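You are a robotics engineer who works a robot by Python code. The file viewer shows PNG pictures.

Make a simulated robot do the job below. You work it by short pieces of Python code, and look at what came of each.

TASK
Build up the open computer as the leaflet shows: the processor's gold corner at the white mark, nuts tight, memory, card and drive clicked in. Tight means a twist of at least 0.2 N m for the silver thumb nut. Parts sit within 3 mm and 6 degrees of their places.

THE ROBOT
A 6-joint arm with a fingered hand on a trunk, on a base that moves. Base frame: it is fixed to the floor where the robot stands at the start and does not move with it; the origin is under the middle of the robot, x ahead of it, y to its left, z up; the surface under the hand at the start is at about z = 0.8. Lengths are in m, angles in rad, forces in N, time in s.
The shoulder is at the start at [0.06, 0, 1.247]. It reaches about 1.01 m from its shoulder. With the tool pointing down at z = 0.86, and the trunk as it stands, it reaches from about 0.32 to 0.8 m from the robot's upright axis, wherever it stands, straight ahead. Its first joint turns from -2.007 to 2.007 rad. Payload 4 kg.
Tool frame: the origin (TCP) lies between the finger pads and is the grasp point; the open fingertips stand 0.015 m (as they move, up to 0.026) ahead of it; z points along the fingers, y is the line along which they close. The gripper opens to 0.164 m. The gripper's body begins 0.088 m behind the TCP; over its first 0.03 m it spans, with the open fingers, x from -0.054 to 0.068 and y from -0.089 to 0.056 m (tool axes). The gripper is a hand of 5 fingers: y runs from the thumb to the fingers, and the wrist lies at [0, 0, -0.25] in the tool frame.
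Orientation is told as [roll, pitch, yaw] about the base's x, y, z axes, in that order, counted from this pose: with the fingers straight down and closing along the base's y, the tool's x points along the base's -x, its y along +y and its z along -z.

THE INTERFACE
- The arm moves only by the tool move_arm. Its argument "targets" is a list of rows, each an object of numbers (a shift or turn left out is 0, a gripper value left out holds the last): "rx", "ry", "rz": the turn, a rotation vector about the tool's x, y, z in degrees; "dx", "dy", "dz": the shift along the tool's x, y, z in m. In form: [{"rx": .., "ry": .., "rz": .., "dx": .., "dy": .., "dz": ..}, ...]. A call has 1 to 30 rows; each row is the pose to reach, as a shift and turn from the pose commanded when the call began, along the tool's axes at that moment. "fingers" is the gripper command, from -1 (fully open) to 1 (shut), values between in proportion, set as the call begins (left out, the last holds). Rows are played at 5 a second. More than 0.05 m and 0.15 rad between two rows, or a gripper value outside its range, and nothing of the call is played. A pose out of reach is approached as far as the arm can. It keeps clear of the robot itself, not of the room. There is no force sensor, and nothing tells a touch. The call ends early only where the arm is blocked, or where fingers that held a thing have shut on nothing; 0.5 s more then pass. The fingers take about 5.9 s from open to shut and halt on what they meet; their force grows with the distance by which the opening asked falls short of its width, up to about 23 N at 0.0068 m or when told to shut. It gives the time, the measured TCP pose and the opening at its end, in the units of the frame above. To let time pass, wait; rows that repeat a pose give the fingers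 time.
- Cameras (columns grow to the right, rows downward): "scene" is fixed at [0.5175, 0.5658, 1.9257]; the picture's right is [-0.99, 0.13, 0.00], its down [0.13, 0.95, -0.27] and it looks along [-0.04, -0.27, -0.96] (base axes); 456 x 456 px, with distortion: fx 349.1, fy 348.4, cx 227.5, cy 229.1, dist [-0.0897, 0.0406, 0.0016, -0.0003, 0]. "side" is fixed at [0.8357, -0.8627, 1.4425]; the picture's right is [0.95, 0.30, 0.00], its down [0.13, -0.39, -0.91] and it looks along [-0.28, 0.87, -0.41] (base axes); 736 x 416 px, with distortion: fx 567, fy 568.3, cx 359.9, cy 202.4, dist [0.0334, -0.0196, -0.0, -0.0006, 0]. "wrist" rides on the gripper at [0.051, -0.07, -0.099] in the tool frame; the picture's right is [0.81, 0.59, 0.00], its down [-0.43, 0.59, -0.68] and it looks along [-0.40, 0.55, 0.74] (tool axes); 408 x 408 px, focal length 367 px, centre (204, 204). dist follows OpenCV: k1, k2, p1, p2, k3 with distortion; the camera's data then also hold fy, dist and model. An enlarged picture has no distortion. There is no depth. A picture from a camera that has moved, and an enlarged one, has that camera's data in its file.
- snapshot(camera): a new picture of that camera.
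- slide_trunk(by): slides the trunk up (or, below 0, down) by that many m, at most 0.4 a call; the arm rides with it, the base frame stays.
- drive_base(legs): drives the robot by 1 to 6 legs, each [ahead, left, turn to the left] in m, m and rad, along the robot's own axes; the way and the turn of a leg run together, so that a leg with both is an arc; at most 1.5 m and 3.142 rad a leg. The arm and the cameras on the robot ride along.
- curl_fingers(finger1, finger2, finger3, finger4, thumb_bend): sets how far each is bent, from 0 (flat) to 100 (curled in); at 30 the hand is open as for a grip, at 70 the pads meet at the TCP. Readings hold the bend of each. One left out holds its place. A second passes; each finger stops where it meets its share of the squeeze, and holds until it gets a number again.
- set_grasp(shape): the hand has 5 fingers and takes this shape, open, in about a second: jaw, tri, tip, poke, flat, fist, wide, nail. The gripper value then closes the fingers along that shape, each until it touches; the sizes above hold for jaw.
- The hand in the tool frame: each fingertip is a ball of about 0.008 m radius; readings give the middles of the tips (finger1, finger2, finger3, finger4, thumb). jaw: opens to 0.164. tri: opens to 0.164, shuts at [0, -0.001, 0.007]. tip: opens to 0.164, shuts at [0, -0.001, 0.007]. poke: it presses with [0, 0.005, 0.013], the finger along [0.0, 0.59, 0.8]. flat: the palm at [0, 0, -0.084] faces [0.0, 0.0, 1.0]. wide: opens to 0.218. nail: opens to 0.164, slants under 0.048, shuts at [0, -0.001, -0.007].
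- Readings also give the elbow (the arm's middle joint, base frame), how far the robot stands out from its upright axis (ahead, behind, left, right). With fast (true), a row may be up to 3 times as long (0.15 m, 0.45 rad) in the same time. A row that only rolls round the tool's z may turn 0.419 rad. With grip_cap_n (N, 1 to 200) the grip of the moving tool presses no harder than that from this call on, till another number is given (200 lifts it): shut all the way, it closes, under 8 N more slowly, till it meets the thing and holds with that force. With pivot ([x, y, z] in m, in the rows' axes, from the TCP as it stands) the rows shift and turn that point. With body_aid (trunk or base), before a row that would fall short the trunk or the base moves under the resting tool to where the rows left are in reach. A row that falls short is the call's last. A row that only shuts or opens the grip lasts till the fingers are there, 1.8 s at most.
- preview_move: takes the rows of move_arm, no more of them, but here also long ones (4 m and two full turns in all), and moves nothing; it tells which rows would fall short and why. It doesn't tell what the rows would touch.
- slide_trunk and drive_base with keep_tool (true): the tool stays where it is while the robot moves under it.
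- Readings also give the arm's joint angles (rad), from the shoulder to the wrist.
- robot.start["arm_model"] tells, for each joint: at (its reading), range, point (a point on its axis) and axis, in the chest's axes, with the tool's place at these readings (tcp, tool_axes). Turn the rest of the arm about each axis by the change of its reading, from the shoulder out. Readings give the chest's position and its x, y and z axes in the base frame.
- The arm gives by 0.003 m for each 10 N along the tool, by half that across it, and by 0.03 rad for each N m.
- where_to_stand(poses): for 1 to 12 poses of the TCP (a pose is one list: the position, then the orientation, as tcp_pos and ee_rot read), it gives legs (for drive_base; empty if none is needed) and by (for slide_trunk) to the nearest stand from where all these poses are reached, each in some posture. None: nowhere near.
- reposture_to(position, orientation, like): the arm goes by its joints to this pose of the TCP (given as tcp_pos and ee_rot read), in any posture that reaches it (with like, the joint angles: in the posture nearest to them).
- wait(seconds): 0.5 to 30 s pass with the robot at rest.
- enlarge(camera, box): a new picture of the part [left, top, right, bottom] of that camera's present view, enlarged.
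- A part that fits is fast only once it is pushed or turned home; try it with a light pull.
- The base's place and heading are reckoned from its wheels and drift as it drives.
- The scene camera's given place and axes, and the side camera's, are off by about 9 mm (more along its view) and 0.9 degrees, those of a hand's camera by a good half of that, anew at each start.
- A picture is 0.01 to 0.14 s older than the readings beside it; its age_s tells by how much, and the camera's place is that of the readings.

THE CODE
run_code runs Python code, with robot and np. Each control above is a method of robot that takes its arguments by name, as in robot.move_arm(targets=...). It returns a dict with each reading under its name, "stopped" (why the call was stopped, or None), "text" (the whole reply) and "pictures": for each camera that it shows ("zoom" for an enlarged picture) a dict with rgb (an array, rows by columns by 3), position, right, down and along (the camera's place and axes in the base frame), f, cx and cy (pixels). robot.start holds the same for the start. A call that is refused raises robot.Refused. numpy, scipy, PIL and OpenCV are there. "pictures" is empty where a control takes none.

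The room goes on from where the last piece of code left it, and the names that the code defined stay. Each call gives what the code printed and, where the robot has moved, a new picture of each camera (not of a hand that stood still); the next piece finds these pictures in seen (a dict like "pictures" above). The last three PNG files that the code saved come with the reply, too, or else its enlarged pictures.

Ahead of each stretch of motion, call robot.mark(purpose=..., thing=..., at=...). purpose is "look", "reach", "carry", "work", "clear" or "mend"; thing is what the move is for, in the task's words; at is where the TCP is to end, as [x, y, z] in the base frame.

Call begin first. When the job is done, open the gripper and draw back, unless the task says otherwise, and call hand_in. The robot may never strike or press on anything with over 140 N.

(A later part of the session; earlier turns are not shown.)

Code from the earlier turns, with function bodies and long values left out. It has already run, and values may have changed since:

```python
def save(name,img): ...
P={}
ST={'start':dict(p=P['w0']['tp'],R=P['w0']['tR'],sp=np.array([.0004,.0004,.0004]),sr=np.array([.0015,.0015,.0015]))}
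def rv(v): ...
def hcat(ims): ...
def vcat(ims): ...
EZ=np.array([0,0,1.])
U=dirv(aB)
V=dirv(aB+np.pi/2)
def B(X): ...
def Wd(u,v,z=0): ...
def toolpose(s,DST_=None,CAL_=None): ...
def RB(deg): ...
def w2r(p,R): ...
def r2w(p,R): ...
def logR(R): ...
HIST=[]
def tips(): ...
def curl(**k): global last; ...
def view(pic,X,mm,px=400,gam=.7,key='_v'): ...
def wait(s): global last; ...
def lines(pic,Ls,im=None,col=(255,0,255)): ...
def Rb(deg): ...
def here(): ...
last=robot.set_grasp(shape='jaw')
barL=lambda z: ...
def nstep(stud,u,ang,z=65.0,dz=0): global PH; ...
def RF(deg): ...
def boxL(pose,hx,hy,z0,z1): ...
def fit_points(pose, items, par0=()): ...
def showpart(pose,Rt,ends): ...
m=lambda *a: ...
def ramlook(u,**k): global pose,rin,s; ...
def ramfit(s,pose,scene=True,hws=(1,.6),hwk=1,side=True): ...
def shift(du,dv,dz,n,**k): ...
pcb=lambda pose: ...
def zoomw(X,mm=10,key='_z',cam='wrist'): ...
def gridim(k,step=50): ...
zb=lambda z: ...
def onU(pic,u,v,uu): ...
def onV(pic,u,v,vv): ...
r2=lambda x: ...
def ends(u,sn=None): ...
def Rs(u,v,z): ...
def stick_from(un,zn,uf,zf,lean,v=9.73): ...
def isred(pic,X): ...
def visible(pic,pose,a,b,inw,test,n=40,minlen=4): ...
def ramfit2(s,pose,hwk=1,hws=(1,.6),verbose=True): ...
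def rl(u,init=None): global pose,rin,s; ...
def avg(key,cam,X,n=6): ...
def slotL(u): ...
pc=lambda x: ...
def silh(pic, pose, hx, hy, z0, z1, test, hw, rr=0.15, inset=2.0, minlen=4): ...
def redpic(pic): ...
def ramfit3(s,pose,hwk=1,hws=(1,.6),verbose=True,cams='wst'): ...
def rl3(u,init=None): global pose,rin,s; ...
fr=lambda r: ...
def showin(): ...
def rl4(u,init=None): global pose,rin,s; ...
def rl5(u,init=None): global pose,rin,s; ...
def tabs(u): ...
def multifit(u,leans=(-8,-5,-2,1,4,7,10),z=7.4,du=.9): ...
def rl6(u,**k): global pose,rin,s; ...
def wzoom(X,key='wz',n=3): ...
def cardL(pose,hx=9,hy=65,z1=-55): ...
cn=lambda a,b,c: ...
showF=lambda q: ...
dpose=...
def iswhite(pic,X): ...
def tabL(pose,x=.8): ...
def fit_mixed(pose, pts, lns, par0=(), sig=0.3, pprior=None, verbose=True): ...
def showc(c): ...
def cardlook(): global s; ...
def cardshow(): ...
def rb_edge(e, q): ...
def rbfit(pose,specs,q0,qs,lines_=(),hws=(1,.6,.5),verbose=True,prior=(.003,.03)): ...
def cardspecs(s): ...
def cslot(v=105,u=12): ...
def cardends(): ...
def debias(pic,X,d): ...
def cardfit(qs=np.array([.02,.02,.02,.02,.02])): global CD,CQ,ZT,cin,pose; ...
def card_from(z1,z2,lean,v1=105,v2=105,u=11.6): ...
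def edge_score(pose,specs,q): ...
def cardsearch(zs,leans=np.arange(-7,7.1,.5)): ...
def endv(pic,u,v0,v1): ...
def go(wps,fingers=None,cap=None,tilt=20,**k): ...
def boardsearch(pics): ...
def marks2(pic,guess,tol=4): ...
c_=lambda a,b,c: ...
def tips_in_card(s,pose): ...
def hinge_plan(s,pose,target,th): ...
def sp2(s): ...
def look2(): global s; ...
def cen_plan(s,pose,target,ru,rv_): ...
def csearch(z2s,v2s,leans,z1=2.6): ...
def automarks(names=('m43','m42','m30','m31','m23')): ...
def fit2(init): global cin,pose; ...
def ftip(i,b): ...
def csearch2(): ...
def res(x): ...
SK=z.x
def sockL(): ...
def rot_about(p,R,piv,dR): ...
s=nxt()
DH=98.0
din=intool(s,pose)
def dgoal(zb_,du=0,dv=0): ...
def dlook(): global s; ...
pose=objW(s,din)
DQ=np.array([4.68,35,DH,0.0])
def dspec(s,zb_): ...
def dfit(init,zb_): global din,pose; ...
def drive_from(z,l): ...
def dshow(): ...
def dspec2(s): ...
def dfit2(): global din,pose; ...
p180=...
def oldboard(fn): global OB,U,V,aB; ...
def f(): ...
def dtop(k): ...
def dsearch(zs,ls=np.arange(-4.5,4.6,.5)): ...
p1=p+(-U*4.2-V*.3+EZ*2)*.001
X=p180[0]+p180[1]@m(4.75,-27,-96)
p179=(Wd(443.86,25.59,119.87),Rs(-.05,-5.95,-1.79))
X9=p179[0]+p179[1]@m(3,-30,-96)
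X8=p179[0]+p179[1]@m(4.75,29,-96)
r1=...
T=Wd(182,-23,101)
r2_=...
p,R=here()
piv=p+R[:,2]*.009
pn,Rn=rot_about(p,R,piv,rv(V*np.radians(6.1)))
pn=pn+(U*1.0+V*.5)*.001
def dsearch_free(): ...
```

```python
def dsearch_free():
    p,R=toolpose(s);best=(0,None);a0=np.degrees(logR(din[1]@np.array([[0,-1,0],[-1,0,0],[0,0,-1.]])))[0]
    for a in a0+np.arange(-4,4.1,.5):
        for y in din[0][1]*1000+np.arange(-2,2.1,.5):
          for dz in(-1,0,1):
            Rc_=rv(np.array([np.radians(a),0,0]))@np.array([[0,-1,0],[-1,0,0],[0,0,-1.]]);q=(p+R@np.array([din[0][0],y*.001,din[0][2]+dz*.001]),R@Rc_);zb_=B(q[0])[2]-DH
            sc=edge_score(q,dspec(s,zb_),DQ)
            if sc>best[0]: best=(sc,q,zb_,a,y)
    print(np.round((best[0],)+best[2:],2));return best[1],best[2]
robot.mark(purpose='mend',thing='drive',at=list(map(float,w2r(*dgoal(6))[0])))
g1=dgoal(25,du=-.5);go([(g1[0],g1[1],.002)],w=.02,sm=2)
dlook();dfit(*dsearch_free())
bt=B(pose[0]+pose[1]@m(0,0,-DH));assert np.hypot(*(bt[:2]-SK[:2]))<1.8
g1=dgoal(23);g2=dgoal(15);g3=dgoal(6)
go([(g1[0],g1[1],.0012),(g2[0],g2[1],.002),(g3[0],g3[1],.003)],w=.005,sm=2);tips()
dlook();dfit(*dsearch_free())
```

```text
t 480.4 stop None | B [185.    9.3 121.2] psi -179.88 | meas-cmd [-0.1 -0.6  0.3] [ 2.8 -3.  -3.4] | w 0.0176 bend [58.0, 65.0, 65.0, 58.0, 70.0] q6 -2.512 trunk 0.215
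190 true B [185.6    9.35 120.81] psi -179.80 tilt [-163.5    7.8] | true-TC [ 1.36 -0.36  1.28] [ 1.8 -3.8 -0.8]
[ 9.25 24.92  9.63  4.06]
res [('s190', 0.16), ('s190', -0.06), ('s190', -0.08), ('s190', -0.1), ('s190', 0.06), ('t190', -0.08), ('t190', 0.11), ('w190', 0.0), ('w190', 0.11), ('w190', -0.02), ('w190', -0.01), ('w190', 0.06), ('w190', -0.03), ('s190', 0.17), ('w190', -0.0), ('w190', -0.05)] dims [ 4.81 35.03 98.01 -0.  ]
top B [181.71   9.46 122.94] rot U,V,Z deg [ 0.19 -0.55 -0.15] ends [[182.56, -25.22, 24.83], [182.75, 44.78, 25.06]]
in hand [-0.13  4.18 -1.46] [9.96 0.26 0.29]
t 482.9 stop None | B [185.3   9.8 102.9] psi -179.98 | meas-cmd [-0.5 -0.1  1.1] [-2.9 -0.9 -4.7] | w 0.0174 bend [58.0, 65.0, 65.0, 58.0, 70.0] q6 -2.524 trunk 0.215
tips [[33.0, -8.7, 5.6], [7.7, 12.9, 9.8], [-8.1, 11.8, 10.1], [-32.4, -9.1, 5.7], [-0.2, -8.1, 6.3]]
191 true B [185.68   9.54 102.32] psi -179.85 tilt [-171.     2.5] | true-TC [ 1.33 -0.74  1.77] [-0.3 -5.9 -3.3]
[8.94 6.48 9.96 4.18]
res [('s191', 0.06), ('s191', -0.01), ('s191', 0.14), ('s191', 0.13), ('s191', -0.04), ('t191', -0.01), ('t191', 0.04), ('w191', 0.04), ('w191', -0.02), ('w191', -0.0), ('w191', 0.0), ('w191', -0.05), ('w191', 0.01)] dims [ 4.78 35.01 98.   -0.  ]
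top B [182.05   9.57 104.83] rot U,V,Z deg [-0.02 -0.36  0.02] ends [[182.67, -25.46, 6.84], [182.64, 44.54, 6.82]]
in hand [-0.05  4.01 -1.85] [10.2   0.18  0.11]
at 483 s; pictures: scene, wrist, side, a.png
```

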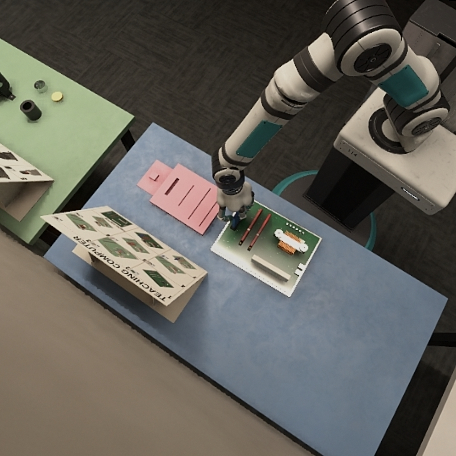

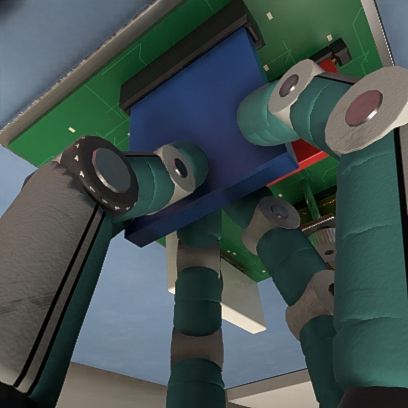

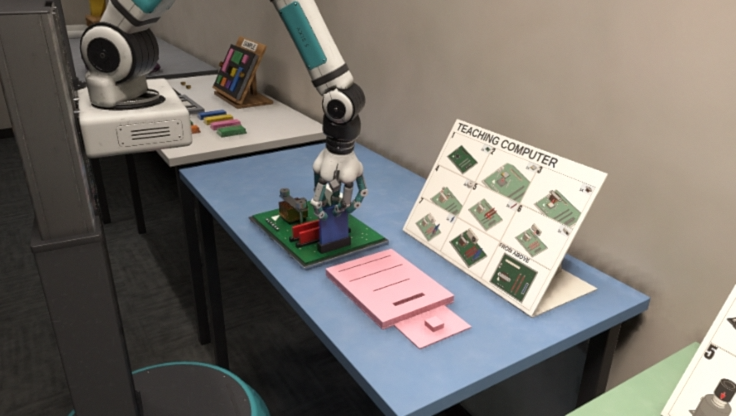

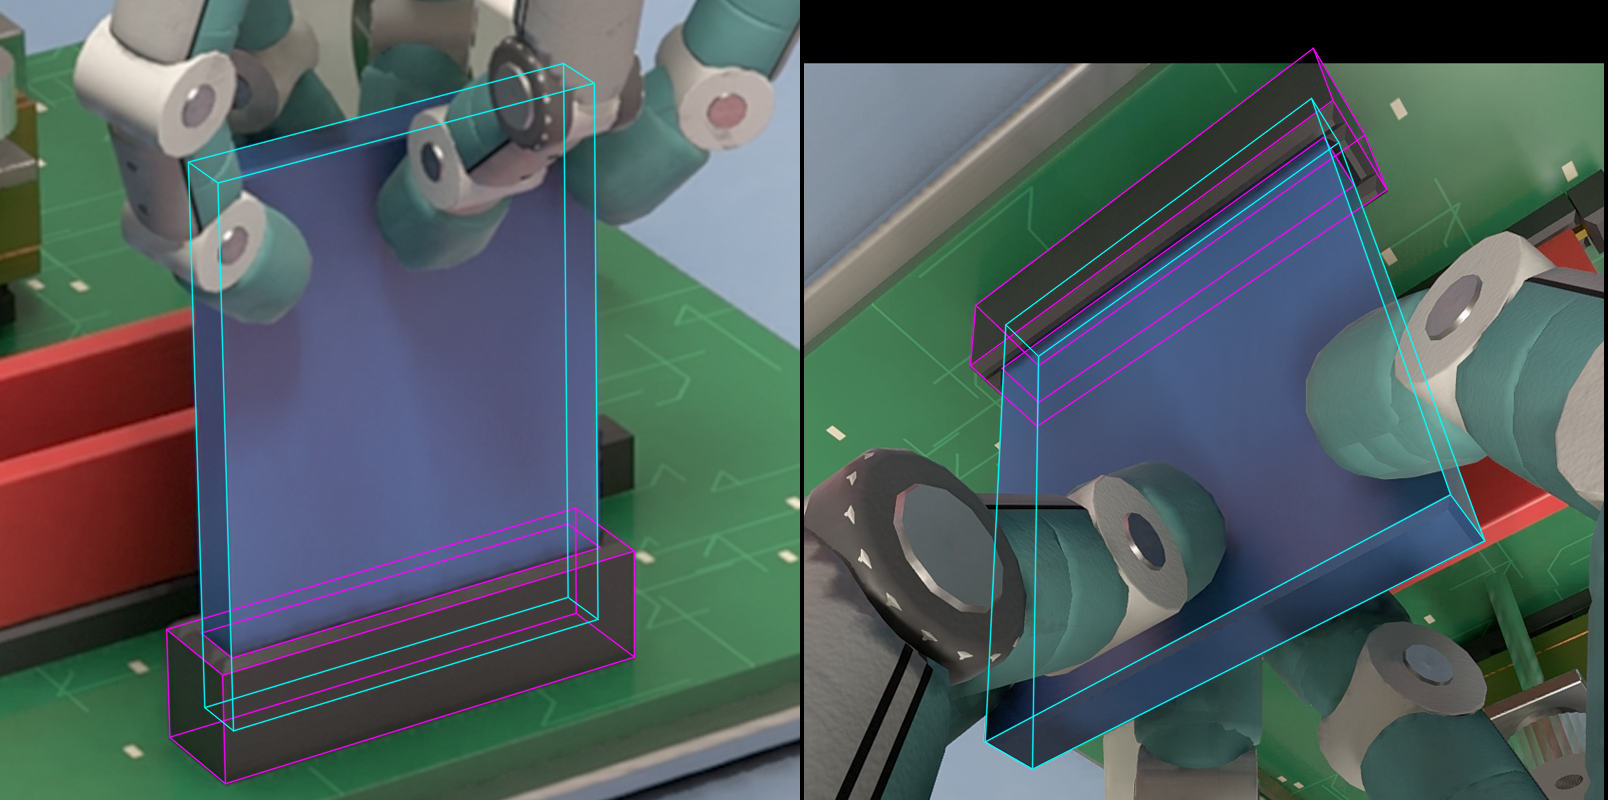

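```python
import io,contextlib
def dstep(du,dv,dz):
    p,R=here()
    with contextlib.redirect_stdout(io.StringIO()):
        go([(p+(U*du+V*dv+EZ*dz)*.001,R,.001)],sm=1);dlook();dfit(*dsearch_free())
    return drep()
def drep():
    d=np.stack([U,V,EZ])@(w2r(*toolpose(s))[0]-ST[s]['tc'][0])*1000;bt=B(pose[0]+pose[1]@m(0,0,-DH))
    print(s,'hand',np.round(B(toolpose(s)[0]),2),'defl',np.round(d,2),'F %.1f'%((d[2]-1.35)*3.3),'| bottom',np.round(bt,2),'rot',np.round(np.degrees(np.stack([U,V,EZ])@logR(pose[1]@Rb(0).T)),2),'| in hand',np.round(din[0]*1000,2));return (d[2]-1.35)*3.3,bt
robot.mark(purpose='work',thing='drive',at=list(map(float,w2r(*dgoal(3.2))[0])))
for i in range(5):
    F_,bt=dstep(0,.3*(i==0),-1.4)
    if F_>9 or din[0][2]<-.0042: break
```

```text
192 hand [185.1   10.27 100.47] defl [ 0.74 -0.32  1.32] F -0.1 | bottom [182.32  10.26   5.  ] rot [ 0.   -0.52 -0.11] | in hand [-0.01  4.04 -1.86]
193 hand [185.35  10.54  99.65] defl [ 1.   -0.04  1.89] F 1.8 | bottom [182.09  10.26   4.48] rot [-0.14 -0.11  0.04] | in hand [ 0.03  3.88 -2.2 ]
194 hand [185.07  11.07  98.53] defl [0.72 0.48 2.18] F 2.7 | bottom [182.14  10.02   3.47] rot [-0.52 -0.5  -0.01] | in hand [ 0.14  4.23 -2.24]
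195 hand [185.54  10.25  98.36] defl [ 1.21 -0.34  3.4 ] F 6.8 | bottom [182.07   9.96   3.35] rot [-0.07 -0.08 -0.01] | in hand [ 0.16  4.06 -2.33]
196 hand [185.59  10.34  97.83] defl [ 1.26 -0.24  4.27] F 9.6 | bottom [182.11   9.93   3.38] rot [-0.07 -0.09  0.01] | in hand [ 0.27  4.19 -2.87]
at 487 s; pictures: scene, wrist, side, a.png
```

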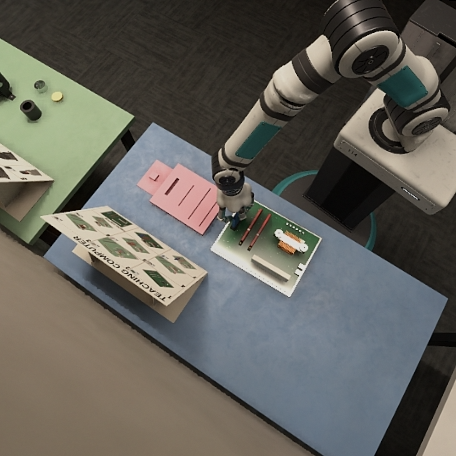

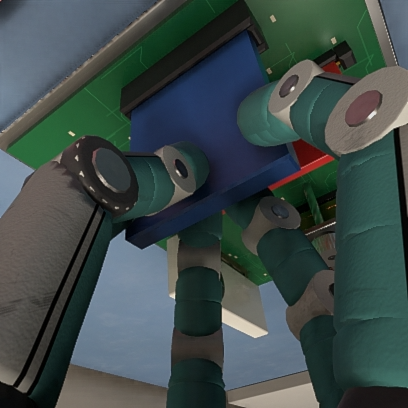

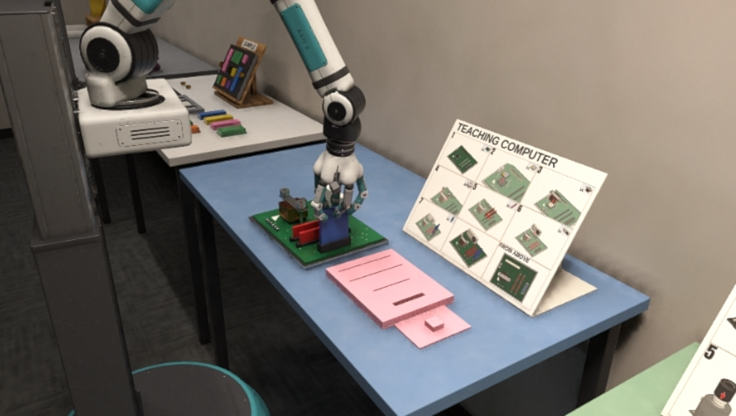

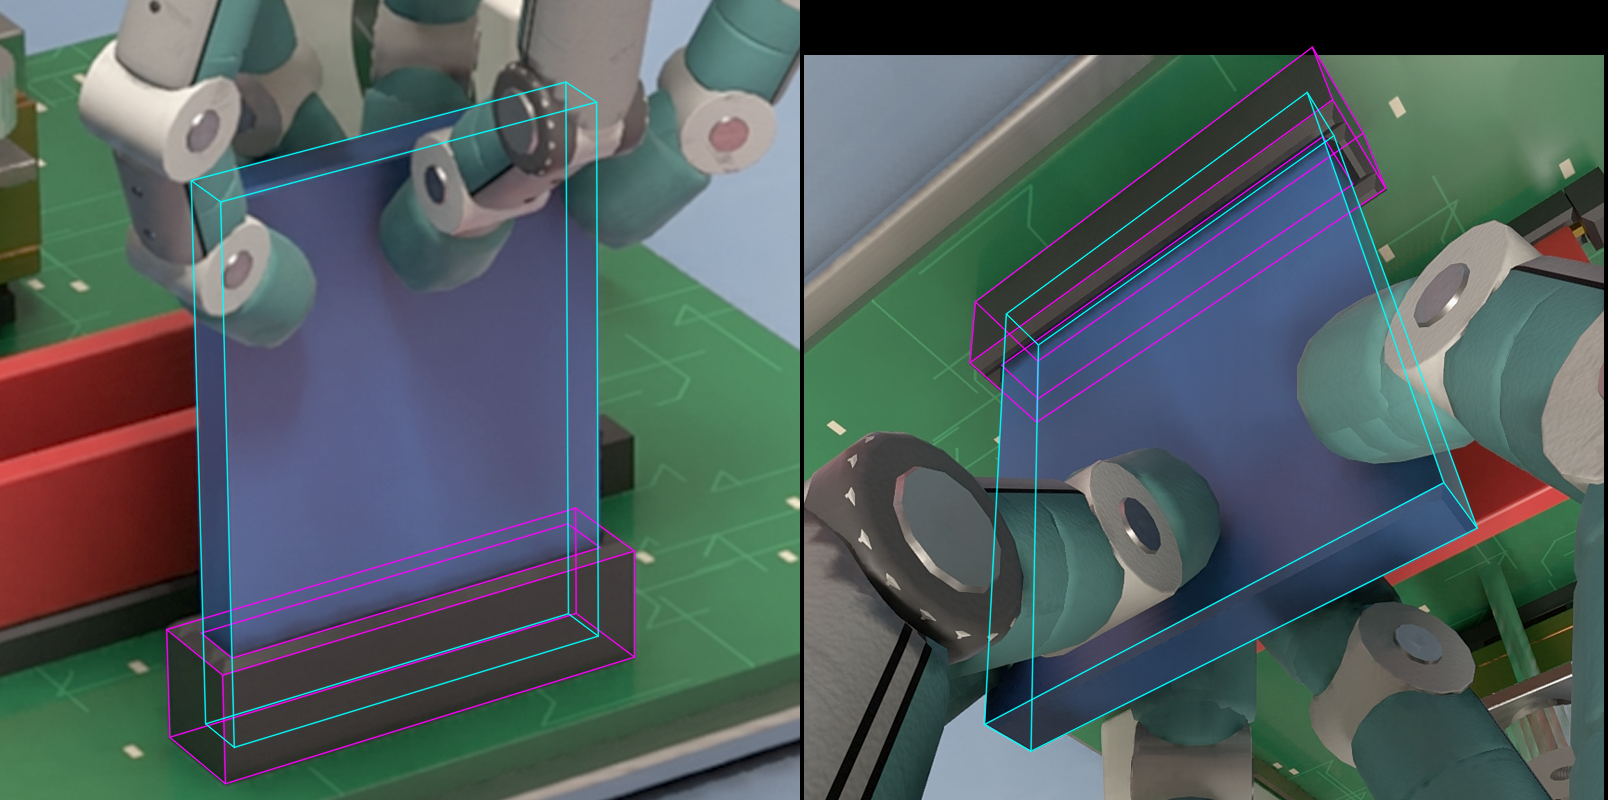

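```python
z0=3.37
F_,bt=dstep(0,0,2.9)
for i in range(6):
    F_,bt=dstep(0,0,.5)
    if bt[2]-z0>.25 or F_<-5: break
```

```text
197 hand [185.75  10.    98.02] defl [ 1.42 -0.58  1.56] F 0.7 | bottom [182.01   9.97   3.38] rot [ 0.06  0.05 -0.04] | in hand [ 0.12  4.18 -2.68]
198 hand [185.72  10.06  98.2 ] defl [ 1.38 -0.52  1.24] F -0.4 | bottom [182.03   9.98   3.36] rot [ 0.05  0.02 -0.04] | in hand [ 0.15  4.15 -2.49]
199 hand [185.81  10.24  98.39] defl [ 1.47 -0.34  0.93] F -1.4 | bottom [182.05   9.96   3.37] rot [ 0.03  0.02 -0.02] | in hand [ 0.33  4.19 -2.29]
200 hand [185.82  10.29  98.35] defl [ 1.48 -0.29  0.39] F -3.2 | bottom [182.09   9.94   3.36] rot [ 0.03 -0.01 -0.01] | in hand [ 0.39  4.21 -2.32]
201 hand [185.85  10.27  98.43] defl [ 1.5  -0.31 -0.03] F -4.6 | bottom [182.08   9.94   3.37] rot [ 0.02  0.01 -0.01] | in hand [ 0.35  4.21 -2.25]
202 hand [185.8   10.24  98.53] defl [ 1.45 -0.34 -0.43] F -5.9 | bottom [182.05   9.96   3.37] rot [ 0.03  0.02 -0.02] | in hand [ 0.32  4.15 -2.16]
at 490 s; pictures: scene, wrist, side, a.png
```

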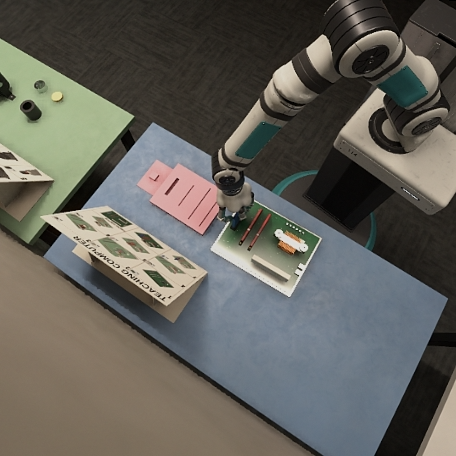

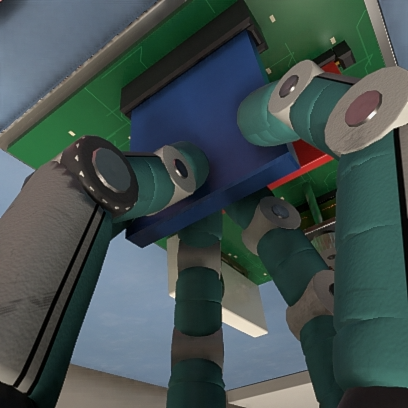

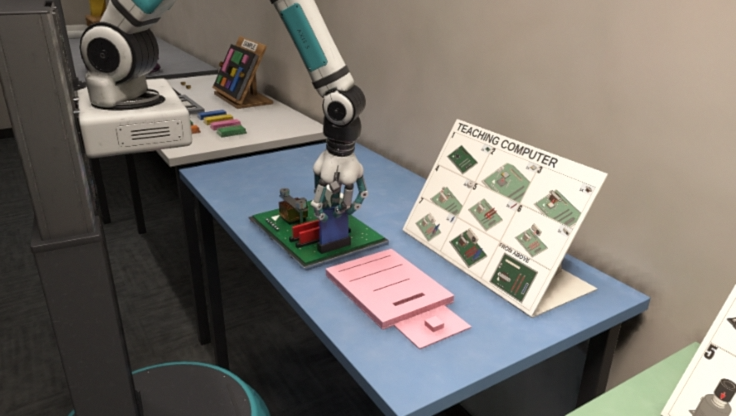

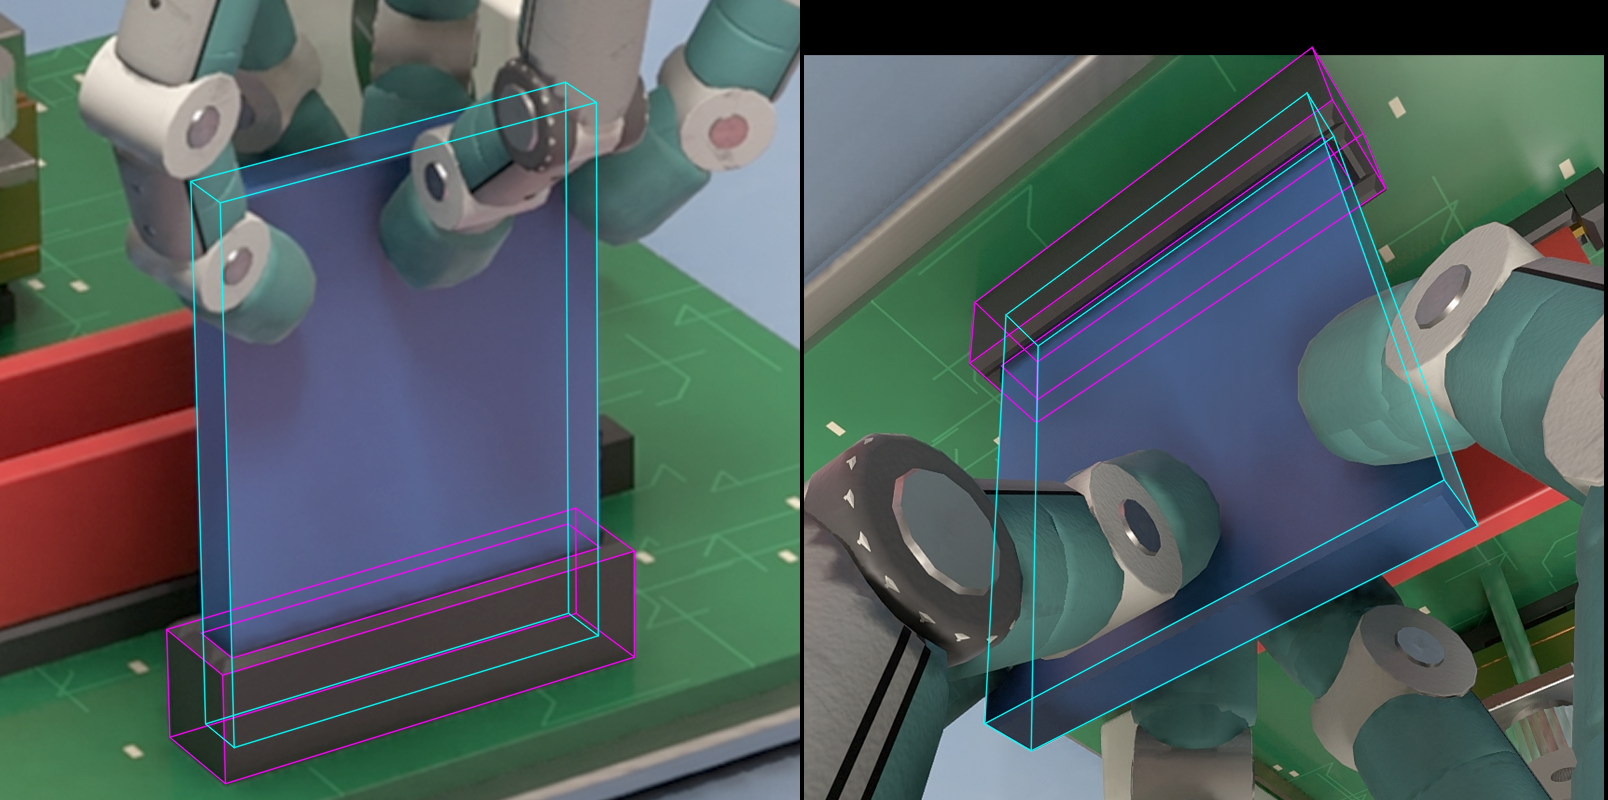

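```python
robot.mark(purpose='clear',thing='drive',at=list(map(float,w2r(Wd(188,10,130),RB(180))[0])))
p,R=here();go([(p-EZ*.0023,R,.001)],sm=1)
curl(finger1=51,finger4=51,finger2=57,finger3=57,thumb_bend=65.5)
dlook();dfit(drive_from(3.3,0),5);drep()
```

```text
t 491.3 stop None | B [185.7  10.5  98.1] psi -179.81 | meas-cmd [-0.1  0.3  1.9] [-0.5 -1.2  0.9] | w 0.0175 bend [58.0, 65.0, 65.0, 58.0, 69.0] q6 -2.524 trunk 0.215
t 492.6 stop None | B [184.1  10.1  97. ] psi -179.81 | meas-cmd [-1.7 -0.2  0.8] [-0.5 -1.2  0.9] | w 0.0303 bend [51.0, 57.0, 57.0, 51.0, 65.0] q6 -2.525 trunk 0.215
tips [[45.0, -14.0, 7.1], [19.2, 27.5, 10.7], [-19.3, 26.5, 10.2], [-44.9, -13.1, 6.3], [-0.2, -18.3, 5.6]]
203 true B [185.03  10.77  96.68] psi -179.87 tilt [-170.5    2.3] | true-TC [0.69 0.18 0.02] [-0.6 -6.4 -3.6]
res [('s203', -0.01), ('s203', -0.01), ('s203', 0.12), ('s203', 0.09), ('s203', -0.04), ('t203', -0.13), ('t203', 0.29), ('w203', 0.03), ('w203', -0.09), ('w203', 0.03), ('w203', -0.02), ('w203', -0.07), ('w203', 0.0)] dims [ 4.84 34.98 98.   -0.  ]
top B [182.12   9.82 101.58] rot U,V,Z deg [ 0.06  0.05 -0.04] ends [[182.0, -25.08, 3.55], [182.05, 44.92, 3.62]]
in hand [ 0.93  3.7  -4.34] [9.76 0.08 0.16]
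203 hand [185.03  10.77  96.68] defl [0.69 0.18 0.02] F -4.4 | bottom [182.03   9.92   3.58] rot [ 0.06  0.05 -0.04] | in hand [ 0.93  3.7  -4.34]
at 493 s; pictures: scene, wrist, side, a.png
```

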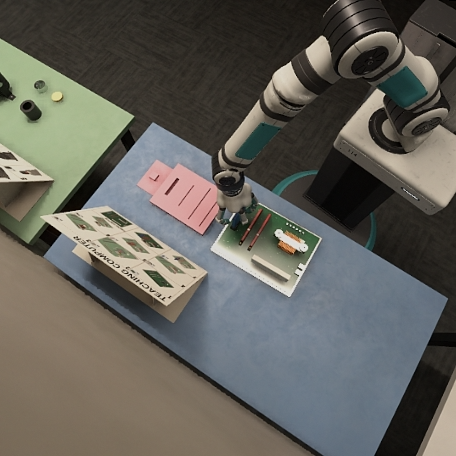

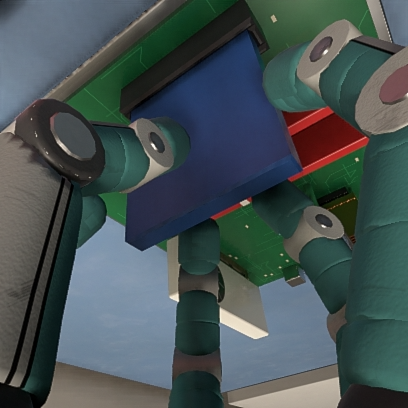

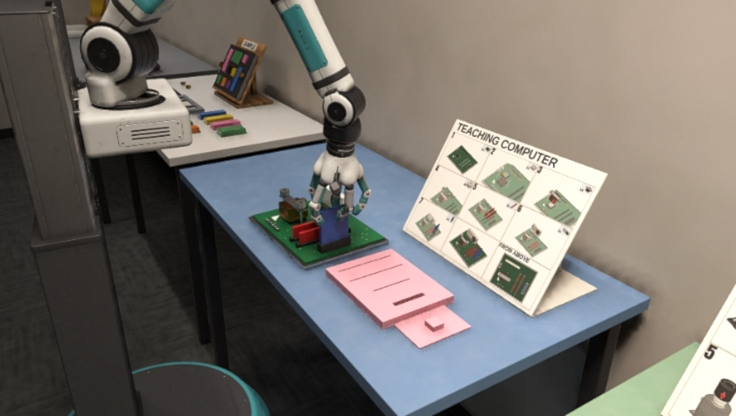

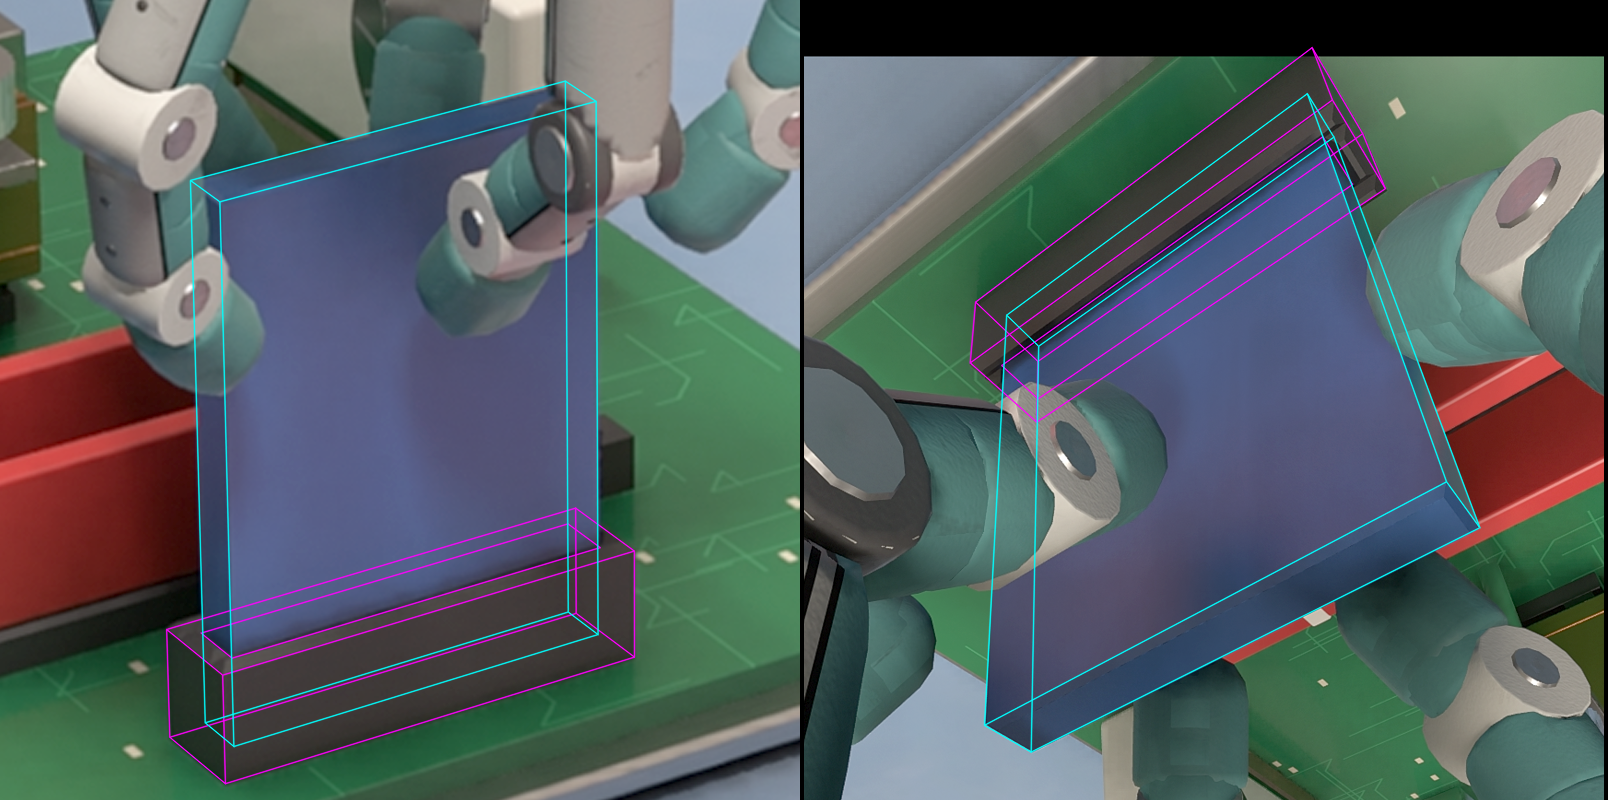

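```python
wait(.6);dlook();dfit(drive_from(3.3,0),5);drep()
drivepose=pose
for h in HIST[-16:]:
    r=h[1];tc=h[2];p=np.array(r['tcp_pos']);print(r['clock'],np.round(B(r2w(*tc)[0]),1),np.round(np.stack([U,V,EZ])@(p-tc[0])*1000,1),r['joint angles'],r['chest position'])
print(last['joint angles'],last['chest position'])
avg('sG','side',Wd(118,10,20),4);avg('tG','scene',Wd(118,10,20),4)
debias('sG',Wd(118,5,10),EZ*.0005-V*.0001);debias('tG',Wd(118,5,10),(-.2*U+.2*V)*.001)
P['wG']=P['w184']
ims=[]
for u in(101.8,134.8):
    q=stick_from(u+.3,2.5,u+.3,2.5,-1);q=ramfit3('G',q,hwk=2,hws=(1,.6,.4),verbose=False);q=ramfit3('G',q);ims.append(q)
save('b.png',hcat([lines(k,boxL(ims[0],3.5,62.5,0,-26.45)[:1]+boxL(ims[1],3.5,62.5,0,-26.45)[:1],col=(0,255,255)) for k in(view('sG',Wd(118,0,22),75,900,key='_a'),view('tG',Wd(118,10,22),75,900,key='_b'))]))
```

```text
t 493.2 stop None | B [184.1  10.1  97. ] psi -179.81 | meas-cmd [-0.9 -0.7  0.3] [-0.6 -0.3  1.1] | w 0.0303 bend [51.0, 56.0, 56.0, 51.0, 65.0] q6 -2.525 trunk 0.215
tips [[45.0, -14.0, 7.1], [21.4, 30.1, 6.8], [-21.8, 30.5, 6.8], [-44.9, -13.1, 6.3], [-0.2, -18.3, 5.6]]
204 true B [185.06  10.7   96.66] psi -179.87 tilt [-170.6    2.1] | true-TC [ 0.72  0.11 -0.  ] [-0.7 -6.2 -3.6]
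res [('s204', 0.02), ('s204', -0.01), ('s204', 0.1), ('s204', 0.06), ('s204', -0.02), ('t204', -0.15), ('t204', 0.29), ('w204', 0.04), ('w204', -0.09), ('w204', 0.01), ('w204', -0.03), ('w204', -0.06), ('w204', -0.01)] dims [ 4.83 34.99 98.   -0.  ]
top B [182.15   9.82 101.57] rot U,V,Z deg [ 0.04  0.01 -0.02] ends [[182.12, -25.11, 3.54], [182.15, 44.89, 3.59]]
in hand [ 0.86  3.71 -4.34] [9.82 0.09 0.14]
204 hand [185.06  10.7   96.66] defl [ 0.72  0.11 -0.  ] F -4.5 | bottom [182.13   9.89   3.57] rot [ 0.04  0.01 -0.02] | in hand [ 0.86  3.71 -4.34]
476.7 [181.4   9.3 102.3] [1.  0.2 1.6] [0.532, 0.583, 0.0, 2.128, 0.003, 0.431, -2.257] [-0.0372, 0.0745, 1.2465]
479.2 [183.3   9.8 122.2] [-0.3  0.8  2. ] [0.576, 0.564, 0.0, 2.079, 0.143, 0.574, -2.423] [-0.0371, 0.0744, 1.2464]
480.4 [184.2   9.7 119.5] [ 0.8 -0.5  1.7] [0.606, 0.588, 0.0, 2.051, 0.215, 0.62, -2.512] [-0.0371, 0.0742, 1.2465]
482.9 [184.4  10.3 100.6] [ 0.9 -0.5  2.3] [0.606, 0.641, 0.0, 2.03, 0.225, 0.599, -2.524] [-0.037, 0.0742, 1.2464]
483.8 [184.4  10.6  99.2] [0.5 0.3 0.7] [0.604, 0.646, 0.0, 2.03, 0.227, 0.593, -2.524] [-0.037, 0.0743, 1.2464]
484.5 [184.3  10.6  97.8] [0.9 0.9 1.7] [0.604, 0.648, 0.0, 2.026, 0.227, 0.595, -2.524] [-0.0372, 0.0742, 1.2465]
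485.6 [184.3  10.6  96.4] [-0.5  0.2  2.4] [0.602, 0.651, 0.0, 2.025, 0.227, 0.593, -2.522] [-0.0392, 0.0739, 1.2466]
486.2 [184.3  10.6  95. ] [-0.2 -0.1  3.5] [0.604, 0.653, 0.0, 2.026, 0.229, 0.592, -2.525] [-0.0392, 0.0741, 1.2466]
486.9 [184.3  10.6  93.6] [ 1.1 -0.6  3.8] [0.604, 0.653, 0.0, 2.025, 0.229, 0.592, -2.525] [-0.0395, 0.0739, 1.2466]
487.9 [184.3  10.6  96.5] [ 1.1 -1.1  1.2] [0.606, 0.649, 0.0, 2.028, 0.229, 0.59, -2.527] [-0.039, 0.0743, 1.2465]
488.4 [184.3  10.6  97. ] [ 1.2 -0.8  0.7] [0.606, 0.653, 0.0, 2.025, 0.227, 0.593, -2.525] [-0.0392, 0.074, 1.2466]
488.9 [184.3  10.6  97.5] [ 1.3 -0.7  0.4] [0.606, 0.653, 0.0, 2.023, 0.227, 0.595, -2.525] [-0.0392, 0.0741, 1.2465]
489.4 [184.3  10.6  98. ] [ 1.3 -0.7 -0.1] [0.606, 0.653, 0.0, 2.023, 0.227, 0.595, -2.524] [-0.0393, 0.0741, 1.2465]
490.0 [184.3  10.6  98.5] [ 0.8  0.3 -0.7] [0.606, 0.651, 0.0, 2.025, 0.227, 0.595, -2.525] [-0.0391, 0.0744, 1.2465]
490.4 [184.4  10.6  99. ] [ 0.5  0.5 -1.1] [0.604, 0.649, 0.0, 2.026, 0.227, 0.593, -2.524] [-0.0389, 0.0741, 1.2465]
491.3 [184.3  10.6  96.7] [ 1.4 -0.   1.4] [0.604, 0.653, 0.0, 2.025, 0.227, 0.592, -2.524] [-0.0393, 0.0739, 1.2467]
[0.604, 0.654, 0.0, 2.026, 0.229, 0.588, -2.525] [-0.039, 0.0744, 1.2466]
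edge res mm [('wG', 0.09), ('wG', -0.28), ('wG', 0.18), ('wG', 0.04), ('sG', 0.26), ('sG', -0.07), ('sG', 0.11), ('sG', 0.06), ('tG', -0.01), ('tG', -0.63), ('tG', 0.37), ('tG', 0.63), ('tG', -0.12), ('tG', -0.09), ('tG', -0.09), ('tG', 0.36), ('tG', 0.05)]
top B [100.25   9.53  34.75] rot U,V,Z deg [-0.1  -4.45  0.1 ] ends [[102.88, -55.52, 2.47], [102.66, 74.47, 2.23]]
edge res mm [('wG', 0.05), ('wG', -0.12), ('wG', 0.06), ('sG', 0.19), ('sG', 0.23), ('sG', -0.1), ('sG', -0.37), ('tG', -0.11), ('tG', -0.64), ('tG', 0.4), ('tG', 0.21), ('tG', 0.19), ('tG', -0.03), ('tG', 0.5), ('tG', -0.1), ('tG', 0.02)]
top B [134.2    9.52  35.45] rot U,V,Z deg [ 0.3  -4.85 -0.18] ends [[136.76, -55.31, 2.71], [137.14, 74.69, 3.42]]
at 493 s; pictures: scene, wrist, side, a.png, b.png
```

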